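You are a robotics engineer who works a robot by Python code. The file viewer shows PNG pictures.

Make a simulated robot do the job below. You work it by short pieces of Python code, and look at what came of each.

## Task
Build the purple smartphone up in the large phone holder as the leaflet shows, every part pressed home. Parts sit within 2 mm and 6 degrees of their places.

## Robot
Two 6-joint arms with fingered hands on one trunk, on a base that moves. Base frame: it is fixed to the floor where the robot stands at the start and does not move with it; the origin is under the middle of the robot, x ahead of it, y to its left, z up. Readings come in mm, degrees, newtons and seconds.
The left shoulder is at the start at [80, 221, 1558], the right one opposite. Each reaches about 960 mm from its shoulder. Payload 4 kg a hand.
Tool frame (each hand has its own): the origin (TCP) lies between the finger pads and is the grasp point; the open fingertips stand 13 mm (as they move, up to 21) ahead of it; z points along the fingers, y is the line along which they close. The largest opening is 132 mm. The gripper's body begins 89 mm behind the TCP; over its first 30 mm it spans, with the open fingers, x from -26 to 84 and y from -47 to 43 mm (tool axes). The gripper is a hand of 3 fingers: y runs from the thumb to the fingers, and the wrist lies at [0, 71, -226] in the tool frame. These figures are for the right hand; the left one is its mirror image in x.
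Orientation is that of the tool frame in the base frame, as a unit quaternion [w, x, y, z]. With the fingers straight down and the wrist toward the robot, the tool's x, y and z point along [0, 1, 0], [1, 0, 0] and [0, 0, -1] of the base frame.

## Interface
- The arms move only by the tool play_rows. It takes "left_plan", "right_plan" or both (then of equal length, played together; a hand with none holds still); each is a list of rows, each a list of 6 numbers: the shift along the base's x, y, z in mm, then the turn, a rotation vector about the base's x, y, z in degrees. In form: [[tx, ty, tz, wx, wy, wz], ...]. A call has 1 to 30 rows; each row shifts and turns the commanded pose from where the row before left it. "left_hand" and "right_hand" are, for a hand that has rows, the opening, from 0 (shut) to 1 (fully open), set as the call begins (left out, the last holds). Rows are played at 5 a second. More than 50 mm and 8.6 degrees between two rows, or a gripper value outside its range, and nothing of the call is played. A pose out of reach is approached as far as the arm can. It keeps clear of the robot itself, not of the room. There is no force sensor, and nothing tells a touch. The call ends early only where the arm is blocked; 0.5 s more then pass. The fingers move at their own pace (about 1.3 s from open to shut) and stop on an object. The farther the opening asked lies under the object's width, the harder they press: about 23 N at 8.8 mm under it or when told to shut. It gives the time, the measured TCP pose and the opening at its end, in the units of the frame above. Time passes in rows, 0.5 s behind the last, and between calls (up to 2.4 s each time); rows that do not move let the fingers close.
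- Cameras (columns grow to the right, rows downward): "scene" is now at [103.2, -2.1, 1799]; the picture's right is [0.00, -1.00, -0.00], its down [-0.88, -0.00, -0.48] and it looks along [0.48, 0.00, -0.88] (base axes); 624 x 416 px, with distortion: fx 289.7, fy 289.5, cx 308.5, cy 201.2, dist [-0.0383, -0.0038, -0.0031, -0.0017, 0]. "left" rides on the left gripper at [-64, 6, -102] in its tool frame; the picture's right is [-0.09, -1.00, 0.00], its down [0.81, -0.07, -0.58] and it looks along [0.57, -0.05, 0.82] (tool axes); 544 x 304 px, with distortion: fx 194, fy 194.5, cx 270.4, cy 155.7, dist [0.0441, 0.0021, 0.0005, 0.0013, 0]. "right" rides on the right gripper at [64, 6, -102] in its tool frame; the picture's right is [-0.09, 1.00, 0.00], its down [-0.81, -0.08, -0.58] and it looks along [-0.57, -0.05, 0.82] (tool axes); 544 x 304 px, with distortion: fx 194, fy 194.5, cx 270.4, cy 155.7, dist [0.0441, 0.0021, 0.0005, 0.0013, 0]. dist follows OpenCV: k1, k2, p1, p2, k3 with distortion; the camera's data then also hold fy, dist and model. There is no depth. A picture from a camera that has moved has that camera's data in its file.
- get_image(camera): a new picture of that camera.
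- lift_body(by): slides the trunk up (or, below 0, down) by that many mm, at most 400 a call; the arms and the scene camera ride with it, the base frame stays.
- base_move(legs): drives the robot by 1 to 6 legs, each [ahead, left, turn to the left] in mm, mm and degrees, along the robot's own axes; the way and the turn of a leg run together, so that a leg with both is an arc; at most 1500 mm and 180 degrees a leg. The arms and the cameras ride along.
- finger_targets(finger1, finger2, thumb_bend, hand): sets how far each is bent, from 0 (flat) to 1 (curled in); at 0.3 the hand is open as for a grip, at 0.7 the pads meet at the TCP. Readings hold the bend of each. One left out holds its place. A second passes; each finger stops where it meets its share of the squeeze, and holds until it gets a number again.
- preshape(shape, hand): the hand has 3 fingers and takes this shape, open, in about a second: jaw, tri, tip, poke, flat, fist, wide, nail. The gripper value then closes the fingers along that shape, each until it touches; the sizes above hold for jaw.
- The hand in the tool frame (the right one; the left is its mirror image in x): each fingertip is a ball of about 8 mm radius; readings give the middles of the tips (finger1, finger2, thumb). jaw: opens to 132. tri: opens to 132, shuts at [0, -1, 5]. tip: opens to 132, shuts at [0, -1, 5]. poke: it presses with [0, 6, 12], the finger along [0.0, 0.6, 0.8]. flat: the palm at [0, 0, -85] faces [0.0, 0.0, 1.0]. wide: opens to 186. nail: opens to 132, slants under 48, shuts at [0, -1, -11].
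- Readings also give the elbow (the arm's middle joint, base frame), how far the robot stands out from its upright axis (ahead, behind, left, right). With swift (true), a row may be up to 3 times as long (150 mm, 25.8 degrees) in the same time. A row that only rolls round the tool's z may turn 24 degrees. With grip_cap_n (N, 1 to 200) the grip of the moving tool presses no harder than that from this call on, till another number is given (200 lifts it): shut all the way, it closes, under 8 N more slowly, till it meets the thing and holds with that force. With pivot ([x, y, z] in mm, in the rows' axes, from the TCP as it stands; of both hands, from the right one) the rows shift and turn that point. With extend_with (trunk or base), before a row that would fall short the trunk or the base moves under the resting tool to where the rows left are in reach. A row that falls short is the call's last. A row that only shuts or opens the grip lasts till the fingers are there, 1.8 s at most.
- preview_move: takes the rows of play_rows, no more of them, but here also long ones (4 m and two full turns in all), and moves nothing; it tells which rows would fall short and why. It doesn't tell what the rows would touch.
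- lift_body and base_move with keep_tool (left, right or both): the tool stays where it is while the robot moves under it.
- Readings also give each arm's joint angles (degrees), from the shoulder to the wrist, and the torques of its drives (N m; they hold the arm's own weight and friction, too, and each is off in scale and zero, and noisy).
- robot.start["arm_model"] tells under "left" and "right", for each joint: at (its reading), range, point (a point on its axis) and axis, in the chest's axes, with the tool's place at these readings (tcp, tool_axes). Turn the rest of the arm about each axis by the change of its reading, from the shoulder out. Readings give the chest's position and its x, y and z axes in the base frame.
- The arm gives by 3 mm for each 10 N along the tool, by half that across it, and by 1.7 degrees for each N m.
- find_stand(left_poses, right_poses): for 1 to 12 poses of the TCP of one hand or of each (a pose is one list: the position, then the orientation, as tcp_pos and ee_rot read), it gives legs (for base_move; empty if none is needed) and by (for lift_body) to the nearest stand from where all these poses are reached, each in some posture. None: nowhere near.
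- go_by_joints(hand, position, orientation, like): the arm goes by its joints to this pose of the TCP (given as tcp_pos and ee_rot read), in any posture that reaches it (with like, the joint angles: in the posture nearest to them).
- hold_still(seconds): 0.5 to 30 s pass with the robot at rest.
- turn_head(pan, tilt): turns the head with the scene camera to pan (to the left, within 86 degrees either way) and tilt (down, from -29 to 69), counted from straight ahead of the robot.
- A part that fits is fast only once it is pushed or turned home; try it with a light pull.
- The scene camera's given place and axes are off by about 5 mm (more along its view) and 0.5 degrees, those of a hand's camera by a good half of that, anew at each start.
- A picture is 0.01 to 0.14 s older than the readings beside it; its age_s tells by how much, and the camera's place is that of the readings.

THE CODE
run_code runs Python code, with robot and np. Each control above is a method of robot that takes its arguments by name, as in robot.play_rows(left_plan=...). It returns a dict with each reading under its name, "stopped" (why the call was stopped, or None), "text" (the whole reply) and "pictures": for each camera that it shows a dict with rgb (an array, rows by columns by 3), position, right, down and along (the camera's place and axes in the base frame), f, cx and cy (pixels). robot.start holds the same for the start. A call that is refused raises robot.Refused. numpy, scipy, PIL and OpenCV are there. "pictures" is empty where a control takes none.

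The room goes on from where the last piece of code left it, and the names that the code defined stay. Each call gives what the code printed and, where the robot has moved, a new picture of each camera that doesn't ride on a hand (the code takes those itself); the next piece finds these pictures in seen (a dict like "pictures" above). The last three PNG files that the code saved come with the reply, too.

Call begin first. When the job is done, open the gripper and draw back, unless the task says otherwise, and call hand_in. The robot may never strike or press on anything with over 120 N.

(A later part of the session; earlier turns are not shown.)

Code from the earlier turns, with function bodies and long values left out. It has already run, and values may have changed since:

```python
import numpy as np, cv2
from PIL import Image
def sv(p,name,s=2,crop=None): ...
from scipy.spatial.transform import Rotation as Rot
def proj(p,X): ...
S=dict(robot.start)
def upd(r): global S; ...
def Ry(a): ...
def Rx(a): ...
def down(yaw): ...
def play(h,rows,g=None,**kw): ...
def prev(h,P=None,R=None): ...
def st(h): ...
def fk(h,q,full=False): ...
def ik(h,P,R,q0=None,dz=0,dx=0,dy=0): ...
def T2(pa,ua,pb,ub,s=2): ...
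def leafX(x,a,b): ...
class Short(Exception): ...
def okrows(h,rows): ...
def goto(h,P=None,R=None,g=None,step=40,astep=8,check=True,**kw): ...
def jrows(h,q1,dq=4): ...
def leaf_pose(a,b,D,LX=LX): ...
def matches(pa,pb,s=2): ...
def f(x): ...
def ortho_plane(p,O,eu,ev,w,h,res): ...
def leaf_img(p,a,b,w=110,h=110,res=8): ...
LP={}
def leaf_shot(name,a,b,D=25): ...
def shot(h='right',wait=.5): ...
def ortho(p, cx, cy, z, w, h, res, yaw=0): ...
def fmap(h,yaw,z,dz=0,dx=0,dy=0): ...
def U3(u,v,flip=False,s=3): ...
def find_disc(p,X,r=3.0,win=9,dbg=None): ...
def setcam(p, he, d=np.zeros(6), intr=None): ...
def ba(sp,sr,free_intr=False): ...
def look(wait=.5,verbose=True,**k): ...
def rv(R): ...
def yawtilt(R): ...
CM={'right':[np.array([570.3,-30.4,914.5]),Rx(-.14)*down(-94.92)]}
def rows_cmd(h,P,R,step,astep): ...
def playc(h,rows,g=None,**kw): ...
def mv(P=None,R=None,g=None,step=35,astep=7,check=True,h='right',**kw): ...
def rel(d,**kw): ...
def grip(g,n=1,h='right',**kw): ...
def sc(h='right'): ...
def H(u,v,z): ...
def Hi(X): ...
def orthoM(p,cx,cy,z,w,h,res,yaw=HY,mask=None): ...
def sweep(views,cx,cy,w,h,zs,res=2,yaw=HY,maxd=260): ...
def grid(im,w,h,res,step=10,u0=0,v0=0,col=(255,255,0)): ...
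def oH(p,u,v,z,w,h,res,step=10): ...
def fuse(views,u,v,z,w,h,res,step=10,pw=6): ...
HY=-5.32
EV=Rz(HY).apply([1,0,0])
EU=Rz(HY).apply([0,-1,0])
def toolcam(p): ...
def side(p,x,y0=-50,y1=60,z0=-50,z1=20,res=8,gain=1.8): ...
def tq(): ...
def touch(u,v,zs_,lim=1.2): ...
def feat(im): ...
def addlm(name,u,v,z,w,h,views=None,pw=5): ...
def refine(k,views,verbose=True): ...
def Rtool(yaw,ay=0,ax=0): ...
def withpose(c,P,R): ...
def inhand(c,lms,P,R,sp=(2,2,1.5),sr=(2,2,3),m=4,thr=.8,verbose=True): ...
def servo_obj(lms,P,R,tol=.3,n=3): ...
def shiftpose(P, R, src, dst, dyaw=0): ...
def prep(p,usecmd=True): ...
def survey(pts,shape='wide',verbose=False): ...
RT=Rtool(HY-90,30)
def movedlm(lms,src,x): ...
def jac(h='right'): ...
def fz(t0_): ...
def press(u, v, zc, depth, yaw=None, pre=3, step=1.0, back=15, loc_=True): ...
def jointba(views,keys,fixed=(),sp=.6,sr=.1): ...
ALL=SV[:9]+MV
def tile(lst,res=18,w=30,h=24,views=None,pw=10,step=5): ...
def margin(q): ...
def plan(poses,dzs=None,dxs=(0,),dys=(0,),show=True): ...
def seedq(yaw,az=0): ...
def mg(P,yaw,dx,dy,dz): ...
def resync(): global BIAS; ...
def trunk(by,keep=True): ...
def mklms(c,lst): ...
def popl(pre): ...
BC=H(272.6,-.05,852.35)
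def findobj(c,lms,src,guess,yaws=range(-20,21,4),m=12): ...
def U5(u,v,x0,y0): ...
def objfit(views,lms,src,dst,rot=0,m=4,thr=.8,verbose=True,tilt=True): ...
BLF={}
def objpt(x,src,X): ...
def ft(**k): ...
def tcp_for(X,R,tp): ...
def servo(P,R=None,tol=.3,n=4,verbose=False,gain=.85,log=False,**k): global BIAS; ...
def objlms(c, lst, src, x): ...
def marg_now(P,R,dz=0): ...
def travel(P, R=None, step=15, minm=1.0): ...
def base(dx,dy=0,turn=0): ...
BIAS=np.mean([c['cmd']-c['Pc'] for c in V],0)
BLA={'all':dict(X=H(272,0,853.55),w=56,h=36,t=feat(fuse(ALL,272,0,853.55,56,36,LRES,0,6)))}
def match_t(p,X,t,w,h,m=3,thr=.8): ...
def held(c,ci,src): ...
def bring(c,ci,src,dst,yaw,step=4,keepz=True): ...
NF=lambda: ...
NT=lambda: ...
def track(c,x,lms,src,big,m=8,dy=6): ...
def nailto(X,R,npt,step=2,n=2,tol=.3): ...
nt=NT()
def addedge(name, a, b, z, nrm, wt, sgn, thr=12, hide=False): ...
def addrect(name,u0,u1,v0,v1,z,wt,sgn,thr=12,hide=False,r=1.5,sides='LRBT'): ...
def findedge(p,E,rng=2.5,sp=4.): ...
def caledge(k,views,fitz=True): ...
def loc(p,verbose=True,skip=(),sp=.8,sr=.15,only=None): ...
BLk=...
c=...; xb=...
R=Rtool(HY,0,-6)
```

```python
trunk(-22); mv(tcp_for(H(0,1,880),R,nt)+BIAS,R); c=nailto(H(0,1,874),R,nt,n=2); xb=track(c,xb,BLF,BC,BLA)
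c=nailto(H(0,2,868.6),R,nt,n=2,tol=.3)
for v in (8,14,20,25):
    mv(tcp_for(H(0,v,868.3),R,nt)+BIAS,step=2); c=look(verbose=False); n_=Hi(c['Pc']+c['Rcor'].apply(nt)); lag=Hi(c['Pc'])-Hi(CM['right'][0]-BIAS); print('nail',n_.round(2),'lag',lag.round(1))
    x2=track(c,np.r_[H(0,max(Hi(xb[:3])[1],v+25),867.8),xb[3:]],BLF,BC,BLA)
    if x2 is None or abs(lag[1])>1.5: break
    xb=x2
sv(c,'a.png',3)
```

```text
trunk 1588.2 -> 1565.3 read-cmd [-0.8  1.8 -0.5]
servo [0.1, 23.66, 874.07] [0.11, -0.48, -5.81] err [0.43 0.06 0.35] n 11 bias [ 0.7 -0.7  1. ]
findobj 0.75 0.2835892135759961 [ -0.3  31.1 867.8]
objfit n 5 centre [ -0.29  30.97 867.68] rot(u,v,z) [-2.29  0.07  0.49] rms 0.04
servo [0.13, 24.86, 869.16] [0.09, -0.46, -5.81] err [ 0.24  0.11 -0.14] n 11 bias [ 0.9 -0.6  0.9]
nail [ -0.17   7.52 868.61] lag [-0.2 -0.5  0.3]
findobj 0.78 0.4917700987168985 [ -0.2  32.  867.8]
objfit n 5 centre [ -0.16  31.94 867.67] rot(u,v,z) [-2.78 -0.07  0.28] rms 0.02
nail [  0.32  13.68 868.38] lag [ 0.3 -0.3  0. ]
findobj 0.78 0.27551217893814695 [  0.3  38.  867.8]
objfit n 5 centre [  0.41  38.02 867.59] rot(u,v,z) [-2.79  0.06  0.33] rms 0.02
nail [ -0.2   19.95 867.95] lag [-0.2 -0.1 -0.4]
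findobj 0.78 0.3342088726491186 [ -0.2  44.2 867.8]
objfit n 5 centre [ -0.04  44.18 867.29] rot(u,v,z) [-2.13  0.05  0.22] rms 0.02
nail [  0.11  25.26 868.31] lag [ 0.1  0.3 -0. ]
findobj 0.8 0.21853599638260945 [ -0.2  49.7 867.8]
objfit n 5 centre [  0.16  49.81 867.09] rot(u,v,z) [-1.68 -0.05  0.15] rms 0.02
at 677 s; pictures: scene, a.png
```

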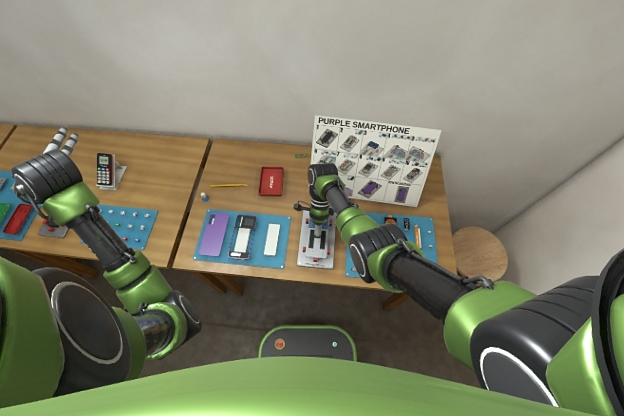

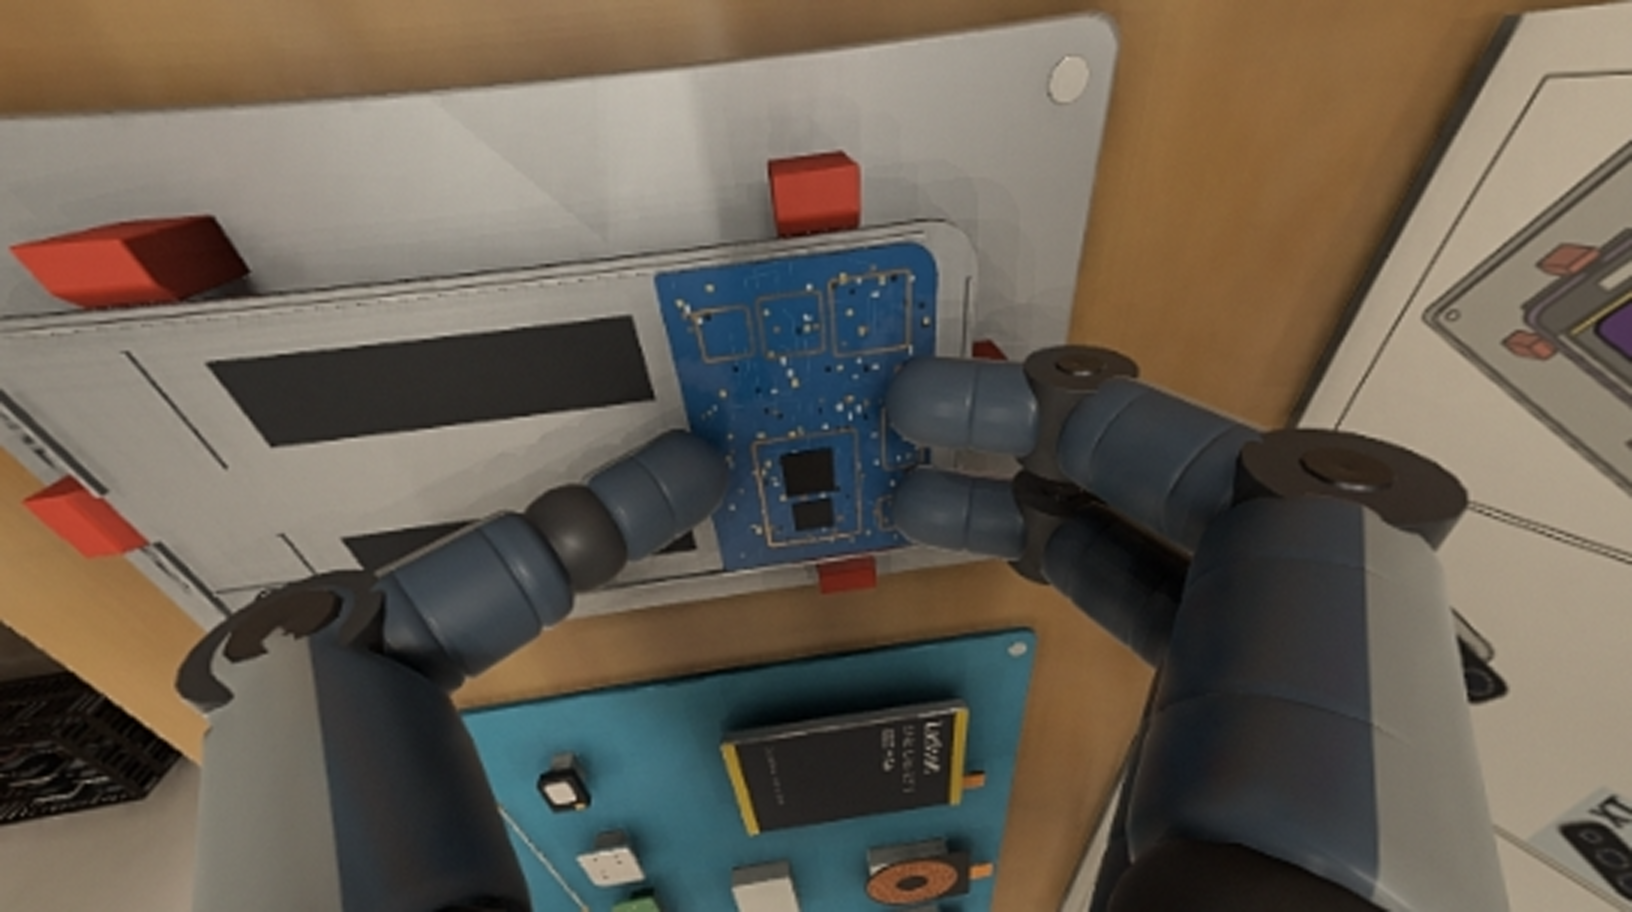

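```python
for v,z in ((28.5,868.),(30.4,867.7)):
    mv(tcp_for(H(0,v,z),R,nt)+BIAS,step=1.5); c=look(verbose=False); n_=Hi(c['Pc']+c['Rcor'].apply(nt)); lag=Hi(c['Pc'])-Hi(CM['right'][0]-BIAS); print('nail',n_.round(2),'lag',lag.round(1))
    xb=track(c,np.r_[H(0,v+24.6,867.),xb[3:]],BLF,BC,BLA)
rel(-4*EV,step=1); c=look(verbose=False); xb=track(c,xb,BLF,BC,BLA)
rel([0,0,14],step=5); c=look(verbose=False); xb=track(c,xb,BLF,BC,BLA)
Image.fromarray(oH(c,0,55,868,90,70,12,10)).save('a.png')
```

```text
nail [ -0.3   29.46 867.49] lag [-0.3  1.  -0.6]
findobj 0.8 0.15390176560913815 [ -0.3  53.6 867. ]
objfit n 5 centre [ -0.21  53.72 867.11] rot(u,v,z) [-1.63 -0.02  0.26] rms 0.02
nail [ -0.39  30.71 867.51] lag [-0.4  0.3 -0.2]
findobj 0.8 0.26173452781701645 [  0.  55. 867.]
objfit n 5 centre [ -0.19  55.07 867.14] rot(u,v,z) [-1.63 -0.03  0.35] rms 0.01
findobj 0.79 0.35215775923382964 [ -0.4  55.1 867.1]
objfit n 5 centre [ -0.24  55.05 866.66] rot(u,v,z) [-0.06  0.06  0.33] rms 0.02
findobj 0.83 0.3298238767980326 [ -0.2  55.  866.7]
objfit n 5 centre [ -0.25  55.11 866.63] rot(u,v,z) [-0.22  0.09  0.28] rms 0.02
at 683 s; pictures: scene, a.png
```

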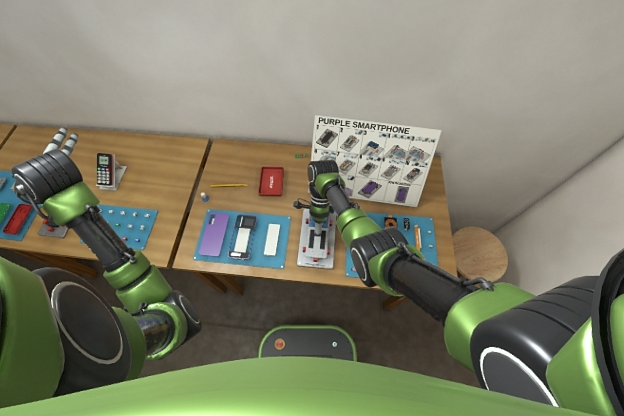

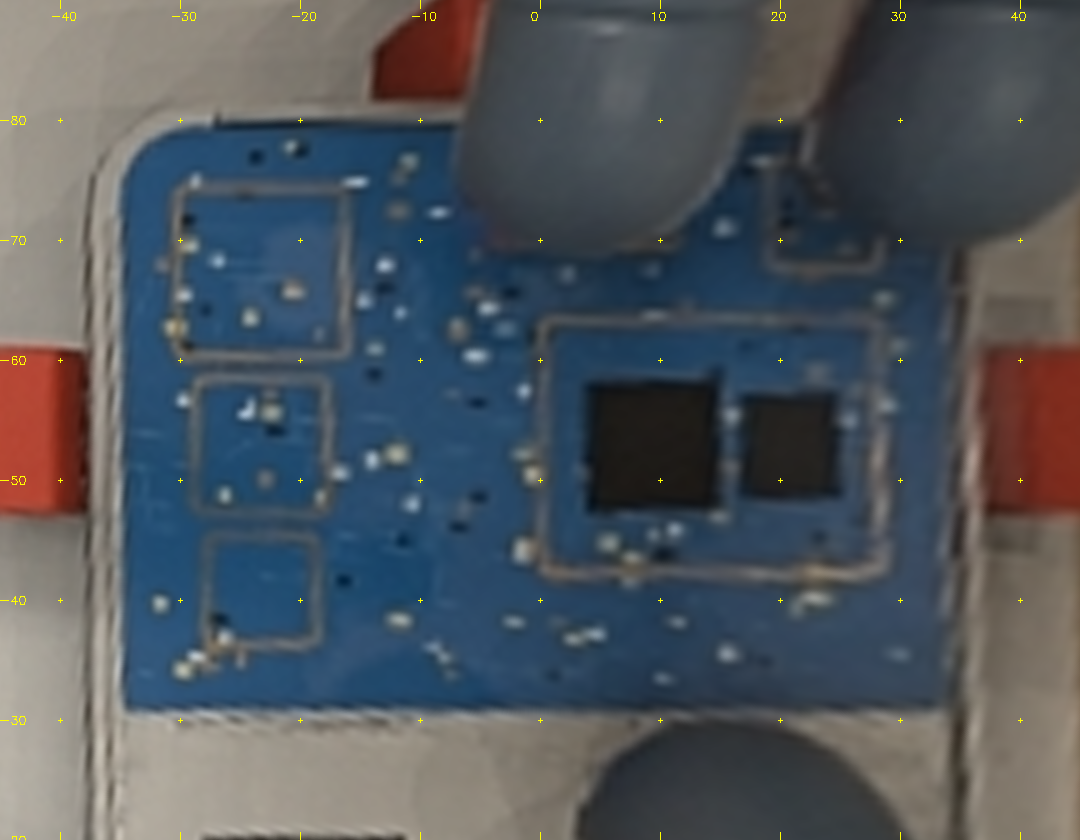

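```python
travel(H(0,45,890)+BIAS,HY-30,step=20); travel(H(0,50,900)+BIAS,HY-90,step=20); upd(robot.preshape(shape='jaw',hand='right')); grip(.1,grip_cap_n=200)
OFF={'orangeB','orangeL','orangeR','orangeT'}
c=servo(H(-2,55,890),HY-90,n=1)
o=press(-2,55,881.9,6.5,step=1.5,pre=2.5)
V=survey([(0,55,893,RT),(-35,55,895,RT),(35,55,895,RT),(0,20,893,down(HY-90))]); xb=objfit(V,BLF,BC,xb[:3],xb[3:],thr=.65); BV=V
Image.fromarray(fuse(V,0,55,xb[2]+1.2,80,60,18,5,pw=4)).save('a.png')
```

```text
servo [-1.7, 53.66, 891.91] [-89.88, 0.17, 0.23] err [ 1.36  0.17 -1.91] n 19 bias [ 1.3 -0.9  1.1]
882.9 [ -2.39  55.29 882.77] 19 F -0.6 [ 14.    5.4  15.5   4.9 -15.8   3.7]
881.4 [ -2.42  55.5  882.05] 19 F 2.4 [ 14.    5.4  15.5   4.9 -14.8   3.5]
879.9 [ -2.2   55.3  881.74] 19 F 6.0 [ 14.    5.4  13.5   5.5 -14.8   3.5]
878.4 [ -2.37  55.42 881.65] 19 F 7.0 [ 14.    5.4  14.8   5.1 -14.8   3.5]
876.9 [ -2.37  55.39 881.57] 21 F 9.2 [ 14.    5.4  14.8   5.1 -14.8   3.5]
875.4 [ -2.35  55.42 881.57] 19 F 10.8 [ 14.    5.4  14.8   5.1 -14.8   3.5]
F 11.3
nfid [22, 20, 24, 22] cmd-vis [ 0.53 -1.12  1.02]
objfit n 21 centre [  0.19  54.74 866.86] rot(u,v,z) [0.14 0.27 0.33] rms 0.05
at 708 s; pictures: scene, a.png
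```

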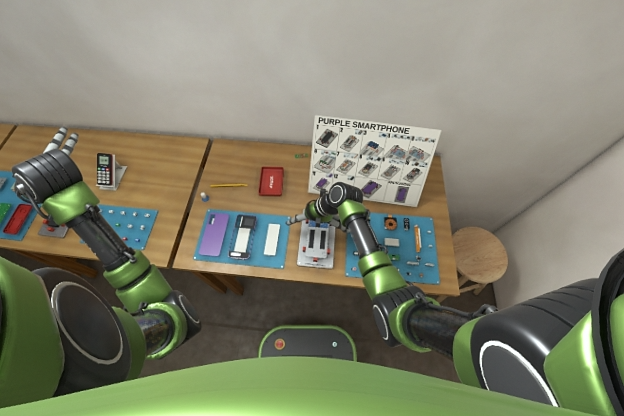

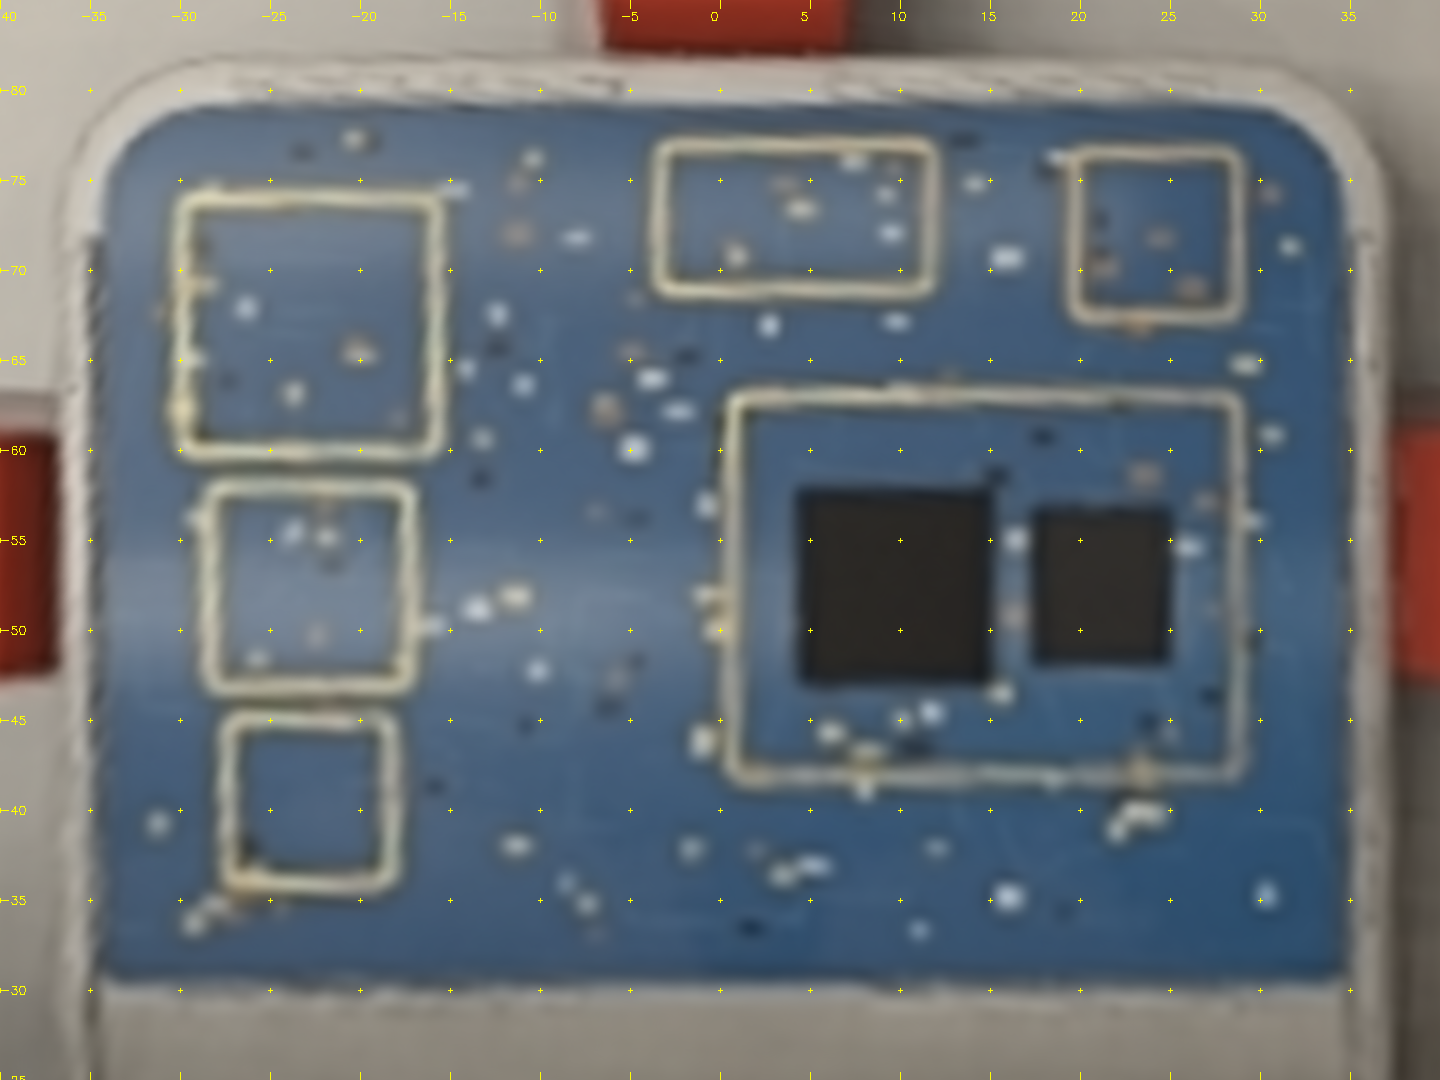

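```python
names=['upd','H','Hi','down','Rtool','mv','rel','grip','ft','travel','trunk','base','resync','plan','sc','st','tq','fz','look','servo','nailto','tcp_for','press','survey','oH','fuse','sv','tri','proj','sweep','mklms','objlms','inhand','objfit','findobj','track','held','bring','shiftpose','movedlm','popl','NT','NF','leaf_img']
ims=[leaf_img(*LP[k],110,110,6) for k in ['4','5','6','7']]
Image.fromarray(np.vstack([np.hstack(ims[:2]),np.hstack(ims[2:])])).save('a.png')
Image.fromarray(fuse(ALL,270,-75,853,290,90,5)).save('b.png')
Image.fromarray(fuse(BV,0,54,868,90,70,12,5)).save('c.png')
```

```text
at 708 s; pictures: a.png, b.png, c.png
```

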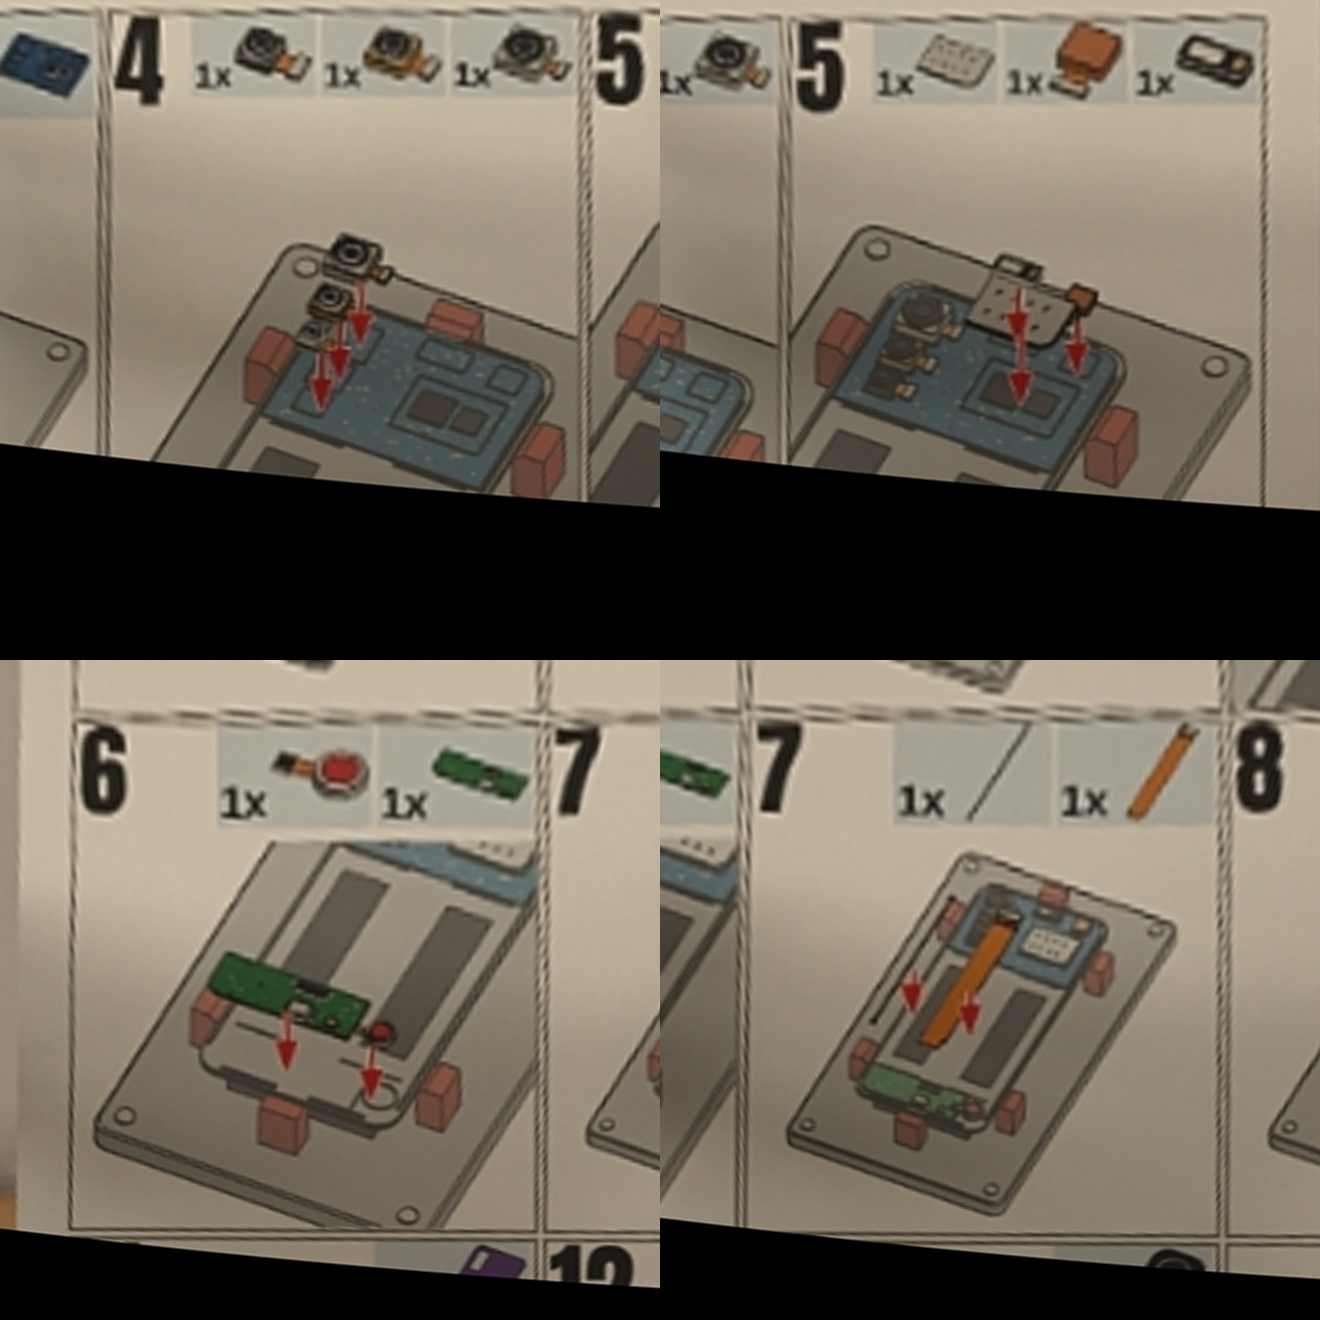

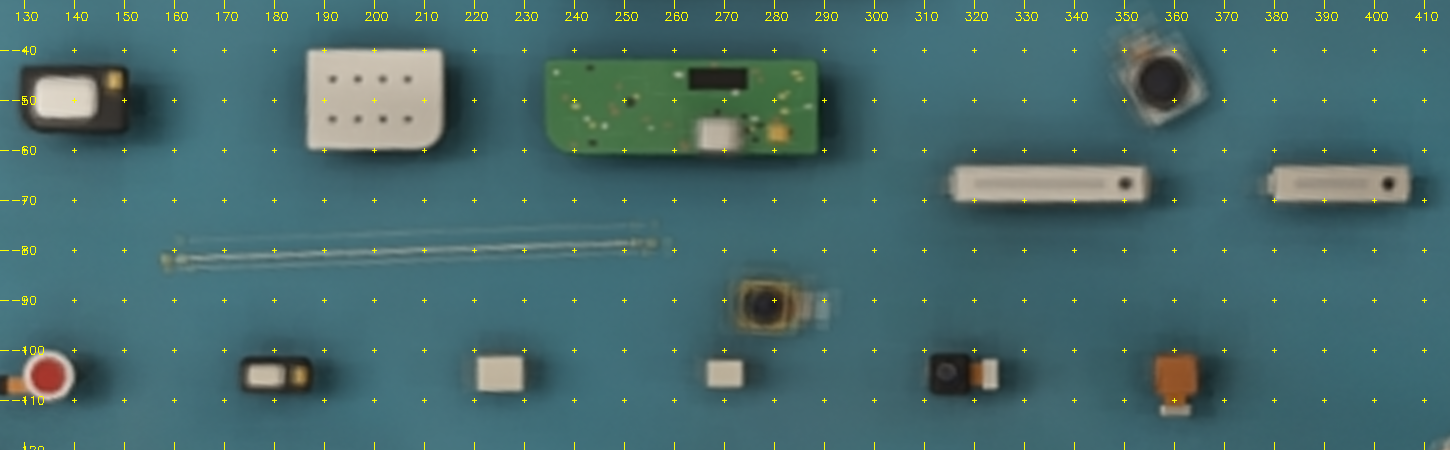

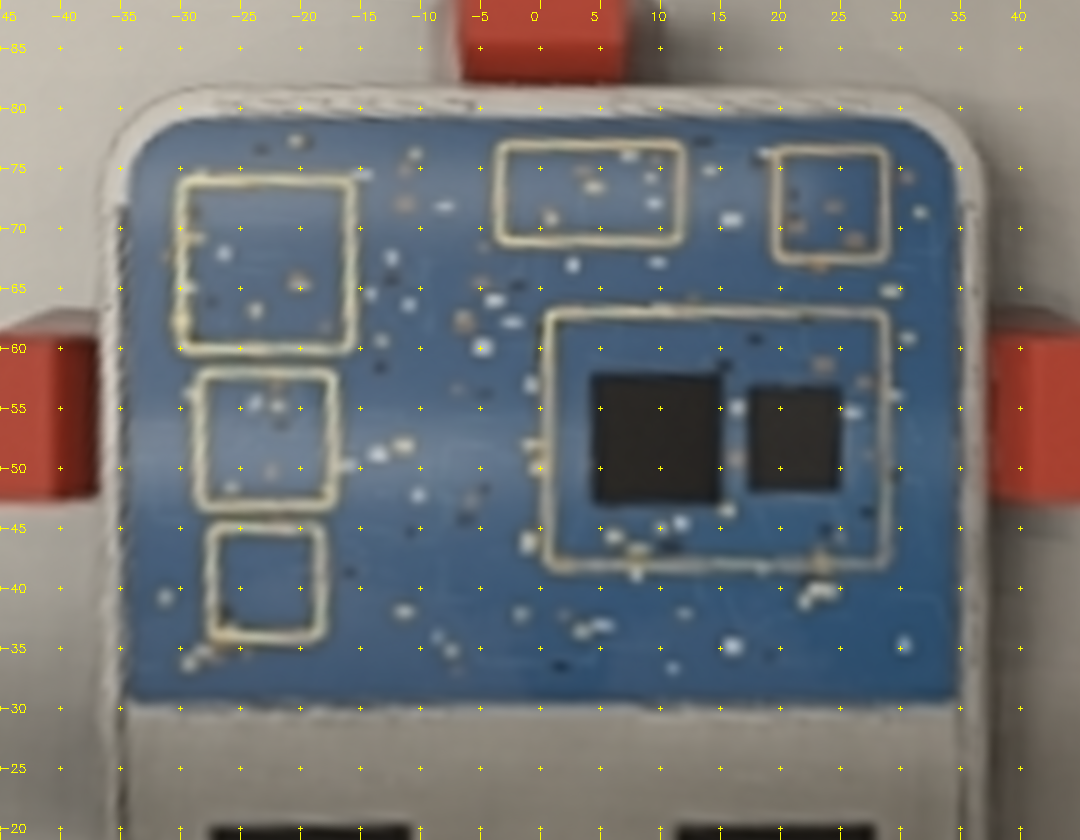

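```python
mv(H(0,20,930))
upd(robot.preshape(shape='jaw',hand='right'))
for g in [40,30,20,14,10,6,2]:
    grip(g/132,2); print(g,S['right_finger_gap'],S['right_fingertips'],S['right_bend'])
grip(20/132,2)
for nm,ps in [('gold',[(H(277.8,-91.3,858),HY-32),(H(277.8,-91.3,900),HY-32)]),('goldT',[(H(-22.8,52.4,882),HY-30),(H(-22.8,52.4,910),HY-30)]),
   ('both',[(H(277.8,-91.3,858),HY-32),(H(-22.8,52.4,882),HY-30)]),
   ('big',[(H(357.7,-46.3,858),HY+90)]),('big2',[(H(357.7,-46.3,858),HY-90)]),('bigT2',[(H(-22.8,67,882),HY-210)]),('black',[(H(315,-104.7,866),HY-32)])]:
    print(nm); plan(ps,dxs=(0,-40))
```

```text
40 39.2 [[12.3, 28.4, 4.9], [-12.4, 28.2, 5.3], [-0.3, -28.1, 4.6]] [0.58, 0.58, 0.58]
30 30.1 [[12.1, 22.0, 4.3], [-12.9, 22.0, 4.9], [-0.1, -23.0, 3.9]] [0.62, 0.61, 0.61]
20 20.9 [[12.1, 18.2, 4.1], [-12.2, 18.0, 5.0], [0.9, -19.1, 4.5]] [0.64, 0.64, 0.63]
14 12.6 [[11.9, 15.1, 5.8], [-11.5, 15.3, 4.5], [0.0, -16.0, 4.4]] [0.66, 0.66, 0.66]
10 9.6 [[12.0, 12.6, 5.9], [-11.6, 13.0, 5.8], [0.6, -13.6, 4.8]] [0.67, 0.67, 0.67]
6 5.8 [[11.9, 10.3, 4.6], [-12.0, 11.3, 5.2], [-0.4, -12.3, 3.7]] [0.68, 0.68, 0.69]
2 0.0 [[12.0, 2.3, 3.9], [-12.4, 1.9, 4.9], [-0.1, -0.7, 1.4]] [0.72, 0.72, 0.71]
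gold
[(-65.4, 18, -40, 0, [[66.0, -111.0, 19.0], [77.0, -115.0, 22.0]]), (-69.4, 18, 0, 0, [[74.0, -113.0, 18.0], [85.0, -115.0, 20.0]]), (-77.7, -2, -40, 0, [[71.0, -115.0, 20.0], [83.0, -115.0, 23.0]])]
goldT
[(np.float64(15.0), -22, 0, 0, [[44.0, -99.0, 51.0], [53.0, -105.0, 54.0]]), (np.float64(13.5), -2, 0, 0, [[36.0, -95.0, 48.0], [47.0, -101.0, 52.0]]), (np.float64(11.0), -62, -40, 0, [[40.0, -102.0, 51.0], [49.0, -108.0, 54.0]])]
both
[(np.float64(-1.7), 18, 0, 0, [[74.0, -113.0, 18.0], [20.0, -87.0, 43.0]]), (-56.1, -2, 0, 0, [[79.0, -115.0, 19.0], [36.0, -95.0, 48.0]]), (-60.2, -2, -40, 0, [[71.0, -115.0, 20.0], [14.0, -85.0, 41.0]])]
big
[(np.float64(59.9), -2, 0, 0, [[82.0, -74.0, -91.0]]), (np.float64(57.5), -22, 0, 0, [[86.0, -77.0, -94.0]]), (np.float64(56.5), -22, -40, 0, [[80.0, -77.0, -92.0]])]
big2
[(np.float64(32.8), 18, -40, 0, [[60.0, -93.0, 57.0]]), (np.float64(28.0), 18, 0, 0, [[67.0, -96.0, 55.0]]), (np.float64(27.7), -2, -40, 0, [[65.0, -97.0, 59.0]])]
bigT2
[(np.float64(25.7), 18, 0, 0, [[53.0, 61.0, 82.0]]), (np.float64(25.3), -2, -40, 0, [[48.0, 60.0, 80.0]]), (np.float64(17.7), 18, -40, 0, [[40.0, 56.0, 85.0]])]
black
[(np.float64(1.4), 18, -40, 0, [[69.0, -114.0, 14.0]]), (-52.0, 18, 0, 0, [[76.0, -115.0, 11.0]]), (-60.7, -2, -40, 0, [[74.0, -115.0, 15.0]])]
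at 720 s; pictures: scene
```

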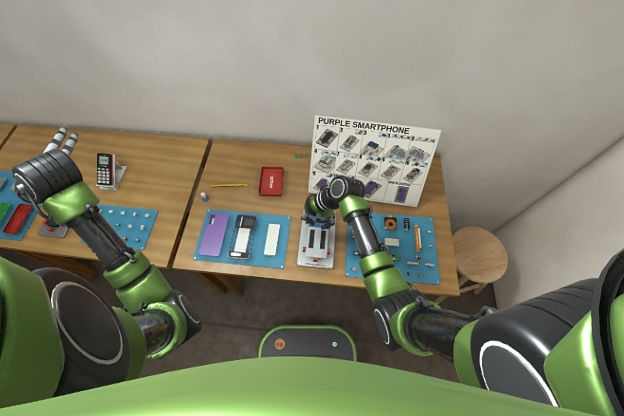

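```python
import time
t_=time.time()
for dx in (0,-50,-100):
  for nm,P in [('gold',H(277.8,-91.3,858)),('black',H(315,-104.7,866)),('T',H(-22.8,52.4,882))]:
    row=[]
    for y in (-210,-180,-150,-120,-90,-60,-30,0,30,60,90,120,150):
        b=plan([(P,HY+y)],dzs=(18,-20,-60,-100),dxs=(dx,),show=False); row.append('%d:%d@%d'%(y,b[0],b[1]))
    print(dx,nm,' '.join(row))
print(time.time()-t_)
print([ (j['range']) for j in robot.start['arm_model']['right']['joints']] if 'joints' in robot.start['arm_model']['right'] else robot.start['arm_model']['right'])
```

```text
0 gold -210:-98@18 -180:17@18 -150:62@18 -120:59@18 -90:32@18 -60:13@18 -30:2@18 0:1@18 30:9@18 60:27@18 90:52@18 120:67@18 150:30@18
0 black -210:-82@18 -180:31@18 -150:69@18 -120:50@18 -90:25@18 -60:7@18 -30:-52@18 0:0@18 30:11@18 60:31@18 90:58@18 120:60@18 150:15@18
0 T -210:25@18 -180:-138@18 -150:-59@18 -120:41@18 -90:53@-60 -60:33@-20 -30:21@-20 0:7@-20 30:-1@-20 60:8@-20 90:22@-20 120:34@-60 150:53@-60
-50 gold -210:-108@18 -180:10@18 -150:57@18 -120:57@18 -90:36@18 -60:17@18 -30:5@18 0:4@18 30:11@18 60:27@18 90:52@18 120:64@-20 150:32@18
-50 black -210:-93@18 -180:22@18 -150:63@18 -120:55@18 -90:29@18 -60:11@18 -30:1@18 0:2@18 30:11@18 60:30@18 90:56@18 120:62@18 150:20@18
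-50 T -210:19@18 -180:-132@18 -150:-52@18 -120:39@-20 -90:48@-100 -60:29@-100 -30:10@-60 0:1@-100 30:0@-100 60:2@-100 90:15@-60 120:34@-100 150:50@-100
-100 gold -210:-116@18 -180:6@18 -150:53@18 -120:58@-20 -90:41@18 -60:22@18 -30:12@18 0:10@18 30:16@18 60:30@18 90:46@18 120:61@-20 150:34@18
-100 black -210:-102@18 -180:17@18 -150:57@18 -120:52@-20 -90:34@18 -60:16@18 -30:7@18 0:6@18 30:14@18 60:31@18 90:50@18 120:58@-20 150:24@18
-100 T -210:12@-20 -180:-116@18 -150:3@18 -120:38@-100 -90:33@-100 -60:17@-100 -30:-55@-100 0:-67@-100 30:-71@-100 60:-64@-100 90:-5@-100 120:23@-100 150:37@-100
26.28692865371704
{'at': [45.31, 41.12, 0.0, 32.7, -27.84, -102.67, -44.4], 'range': [[-107.0, 107.0], [-66.0, 124.0], [0.0, 0.0], [2.0, 147.0], [-164.0, 164.0], [-115.0, 115.0], [-172.0, 172.0]], 'point': [[74.8, -218.9, 104.2], [75.1, -219.0, 0.6], [127.4, -271.7, -83.9], [269.5, -414.9, -256.1], [336.2, -482.2, -322.7], [493.4, -641.0, -386.9], [448.7, -641.1, -440.7]], 'axis': [[0.0031, -0.0012, -1.0], [-0.7109, -0.7033, -0.0014], [0.0, 0.0, 0.0], [-0.7109, -0.7033, -0.0014], [0.6763, -0.683, -0.2758], [-0.5385, -0.7139, 0.4477], [-0.6387, -0.0007, -0.7694]], 'slides': [False, False, False, False, False, False, False], 'tcp': [423.9, -641.3, -612.9], 'tool_axes': [[0.0001, 1.0, -0.0011], [1.0, -0.0001, 0.0053], [0.0053, -0.0011, -1.0]]}
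at 720 s; pictures: none, as the robot has not moved
```

```python
def path_margin(P,y0,y1,dz=0,tilt=None):
    q=np.array(S['right_joint angles'],float); q,e=ik('right',P,down(y0),seedq(y0),dz); m=1e9
    for y in np.linspace(y0,y1,int(abs(y1-y0)/15)+1):
        q,e=ik('right',P,down(y),q,dz); m=min(m,margin(q) if e<1 else -99)
    return round(float(m),1),q.round(0).tolist()
print(S['chest position'])
for u,v,z in [(0,20,930),(0,0,900),(100,0,900),(200,0,900),(250,20,900),(250,0,890),(150,-30,890),(0,-30,900),(250,40,900)]:
    print((u,v,z),[path_margin(H(u,v,z),HY-90,HY+150,dz)[0] for dz in (18,0,-20)])
print(path_margin(H(250,0,890),HY-90,HY+150,18))
```

```text
[142.2, 1.4, 1566.4]
(0, 20, 930) [-99.0, -99.0, -99.0]
(0, 0, 900) [3.5, -99.0, -99.0]
(100, 0, 900) [-99.0, -99.0, -99.0]
(200, 0, 900) [-99.0, -99.0, -99.0]
(250, 20, 900) [-99.0, -99.0, -99.0]
(250, 0, 890) [-99.0, -99.0, -99.0]
(150, -30, 890) [-99.0, -99.0, -99.0]
(0, -30, 900) [-99.0, -99.0, -99.0]
(250, 40, 900) [0.2, -99.0, -99.0]
(-99.0, [5.0, -7.0, 0.0, 88.0, -26.0, -48.0, -137.0])
at 720 s; pictures: none, as the robot has not moved
```

```python
LEAN=lambda a: Rot.from_rotvec(np.radians(a)*EU)   # fingers point away from the robot for a>0
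print(LEAN(15).apply([0,0,-1]))
def path_margin(P,y0,y1,dz=0,lean=15):
    q,e=ik('right',P,LEAN(lean)*down(y0),seedq(y0),dz); m=1e9
    for y in np.linspace(y0,y1,int(abs(y1-y0)/15)+1):
        q,e=ik('right',P,LEAN(lean)*down(y),q,dz); m=min(m,margin(q) if e<1 else -99)
    return round(float(m),1),q.round(0).tolist()
for u,v,z in [(0,20,930),(100,0,920),(200,0,920),(200,-50,920)]:
    print((u,v,z),[path_margin(H(u,v,z),HY-90,HY+150,dz) for dz in (0,)],path_margin(H(u,v,z),HY-90,HY+150,0,25)[0])
```

```text
[ 0.25770415 -0.02399722 -0.96592583]
(0, 20, 930) [(0.1, [-36.0, 1.0, 0.0, 85.0, -52.0, -68.0, -93.0])] 9.8
(100, 0, 920) [(0.0, [-25.0, -10.0, 0.0, 95.0, -50.0, -58.0, -100.0])] 12.4
(200, 0, 920) [(0.0, [-6.0, -16.0, 0.0, 100.0, -41.0, -44.0, -116.0])] 14.5
(200, -50, 920) [(-99.0, [-9.0, -23.0, 0.0, 105.0, -44.0, -45.0, -111.0])] 15.0
at 720 s; pictures: none, as the robot has not moved
```

```python
def cyaw():
    # current yaw (tool y heading) relative to HY, from the command
    y=CM['right'][1].apply([0,1,0]); return float(np.degrees(np.arctan2(y[1],y[0]))-HY)
def turn_to(P,y0,y1,lean=25,step=22):
    # turn the hand about z from y0 to y1 (relative to HY, no wrap) with a lean
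    mv(P,LEAN(lean)*down(HY+y0),astep=8)
    n=int(np.ceil(abs(y1-y0)/step)); ax=LEAN(lean).apply([0,0,1])
    rows=[[0,0,0]+[float(x) for x in ax*(y1-y0)/n]]*n
    ok,t=okrows('right',rows)
    if not ok: raise Short(t)
    playc('right',rows); st('right')
grip(20/132,1)
trunk(18)
turn_to(H(200,-20,940),-90,150)
mv(H(277.8,-91.3,900),HY+150,astep=8); st('right')
c=look(); sv(c,'a.png',2); print(Hi(c['Pc']),c['cmd']-c['Pc'])
```

```text
trunk 1566.4 -> 1582.9 read-cmd [-0.7  1.1 -1.7]
right t 726.0 [ 581.2 -231.9  939.4] rv [-32.2  -6.4 141.9] gap 19.0 J [-10.1, -22.9, 0.0, 101.6, -59.9, -38.0, -94.1] chestz 1581.4
right t 727.3 [ 502.7 -302.   898.7] rv [  0.    0.  144.8] gap 19.0 J [10.5, -21.7, 0.0, 101.9, -22.4, -45.2, -144.2] chestz 1581.4
loc {'bat5': 0.19, 'lens2': 0.23, 'spk': 0.09, 'ris4': 0.17, 'brL': 0.2, 'gold': 0.14, 'big': 0.06, 'coaxL': 0.04, 'coaxR': 0.1} {} d [ 0.87  0.17 -0.37 -0.12  0.17  0.03] sig [0.16 0.16 0.23 0.08 0.15 0.05]
[276.42788128 -91.35717183 898.73422105] [-0.07029476 -1.37150904  1.26577895]
at 728 s; pictures: scene, a.png
```

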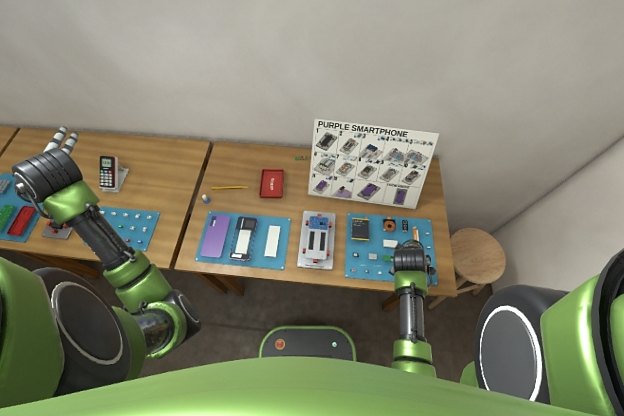

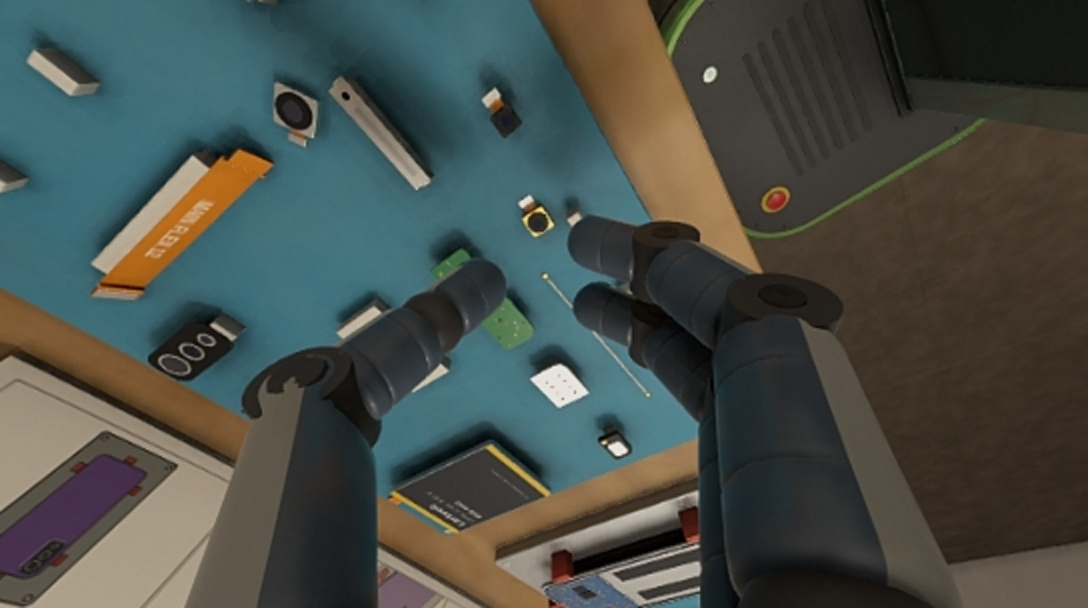

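```python
ft(finger1=.12,finger2=.62,thumb_bend=.62)
GV=[]
for u,v,z,y in [(277.8,-91.3,872,150),(277.8,-91.3,872,120),(277.8,-88,872,90)]:
    mv(H(u,v,z),HY+y,astep=8); GV.append(look(verbose=False)); print(GV[-1]['nfid'],(GV[-1]['cmd']-GV[-1]['Pc']).round(2))
sv(GV[1],'a.png',2)
def crop(c,X,r=22,s=8):
    uv=proj(c,X)[0]; M=np.array([[s,0,s*(r-uv[0])],[0,s,s*(r-uv[1])]],float)
    return cv2.warpAffine(c['rgb'],M,(2*r*s,2*r*s),flags=cv2.INTER_CUBIC)
Image.fromarray(np.hstack([crop(c,H(280,-91.3,846)) for c in GV])).save('b.png')
V=GV+ALL
print('body',sweep(V,*H(277.8,-91.3,0)[:2],9,9,np.arange(845,852,.2),res=4))
print('conn',sweep(V,*H(287.5,-91.6,0)[:2],5,8,np.arange(843,850,.2),res=4))
Image.fromarray(np.hstack([fuse(V,280,-91.3,z,26,20,20,2) for z in (845.6,848.3)])).save('c.png')
```

```text
bend [0.27, 0.62, 0.63] tips [[11.5, 77.4, 1.8], [-12.3, 21.1, 6.4], [0.4, -21.9, 4.5]] gap 85.4
9 [ 0.42 -1.41  0.8 ]
13 [ 0.24 -0.53  1.05]
10 [ 0.76 -1.62  1.39]
body (np.float64(848.6000000000008), 11, 0.88)
conn (np.float64(845.6000000000006), 12, 0.96)
at 734 s; pictures: scene, a.png, b.png, c.png
```

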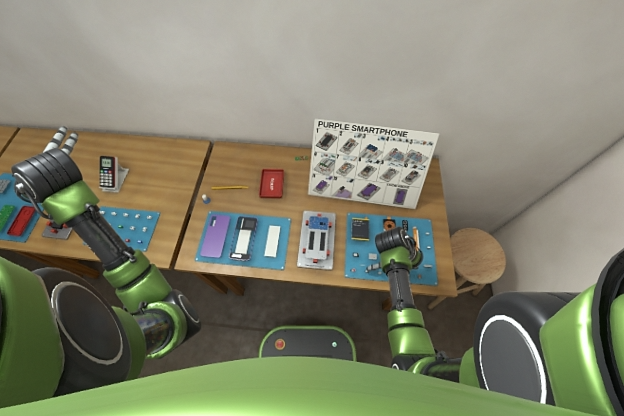

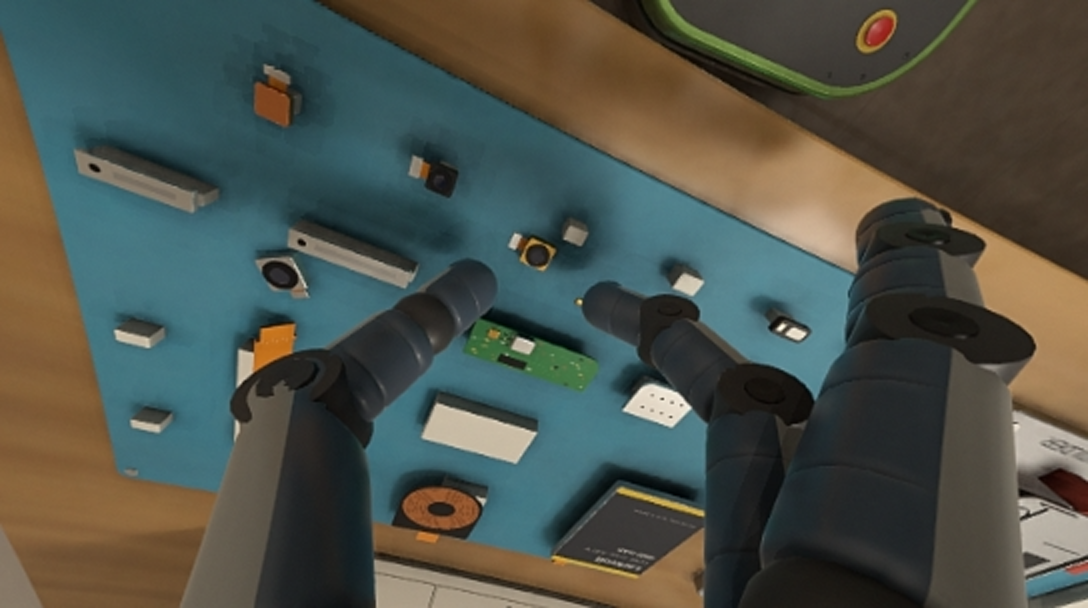

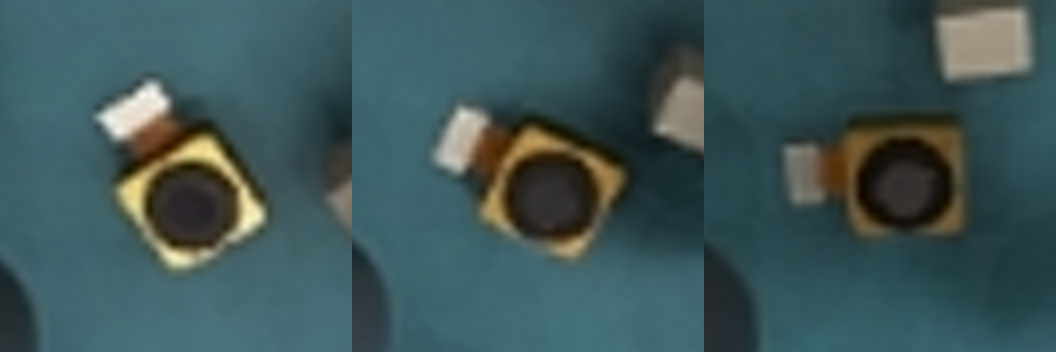

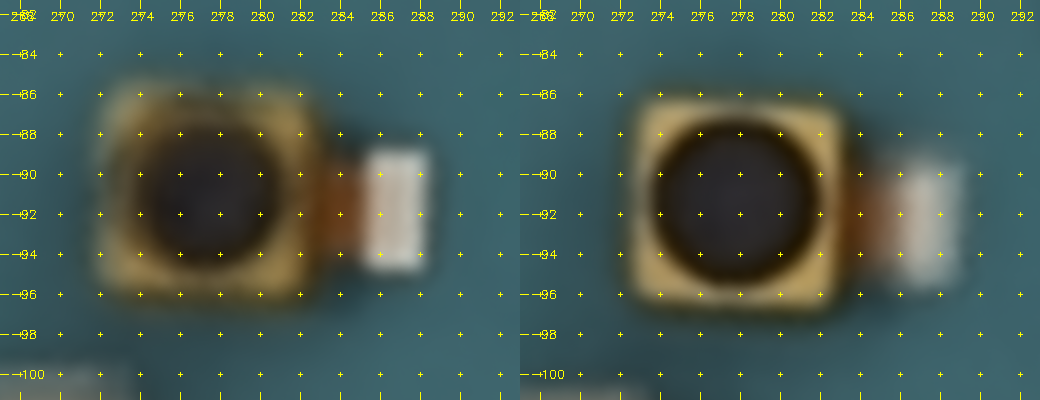

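```python
def yf(b): return 74-167*(b-.3)
def bf(y): return .3+(74-y)/167
def bt(y): return .3+(75-abs(y))/165
GL={**popl('gold')}
mv(H(277.8,-91.3,875),HY+150,astep=8)
ft(finger1=.12,finger2=.12,thumb_bend=.62)
R=down(HY+150); TB=np.array([0,-22.,4.4])
BIAS=np.array([.3,-1.3,1.])
P=tcp_for(H(263.5,-91.5,844.35+8+8),R,TB); mv(P+BIAS,R); c=servo(P,R)
P=tcp_for(H(263.5,-91.5,844.35+8+1.),R,TB); mv(P+BIAS,R,step=3); c1=servo(P,R,n=1); print(S['right_fingertips'])
mv(CM['right'][0]+EU*5,step=1.5); c2=look(verbose=False); print(Hi(c2['Pc']).round(2))
Image.fromarray(np.hstack([crop(c,H(277,-91.3,848),30,8) for c in (c1,c2)])).save('a.png')
```

```text
bend [0.12, 0.25, 0.63] tips [[12.0, 93.0, -3.4], [-12.5, 79.5, 1.1], [0.4, -21.9, 4.5]] gap 100.7
servo [252.36, -110.37, 864.87] [149.96, 0.2, 0.04] err [-0.19 -0.12 -0.12] n 11 bias [ 0.7 -1.   1. ]
servo [252.69, -109.9, 858.58] [149.96, -0.0, -0.03] err [-0.63  0.25 -0.83] n 11 bias [ 0.3 -0.9  0.2]
[[12.0, 93.0, -3.4], [-12.1, 92.3, -5.8], [0.0, -22.0, 3.4]]
[ 257.66 -109.93  857.56]
at 747 s; pictures: scene, a.png
```

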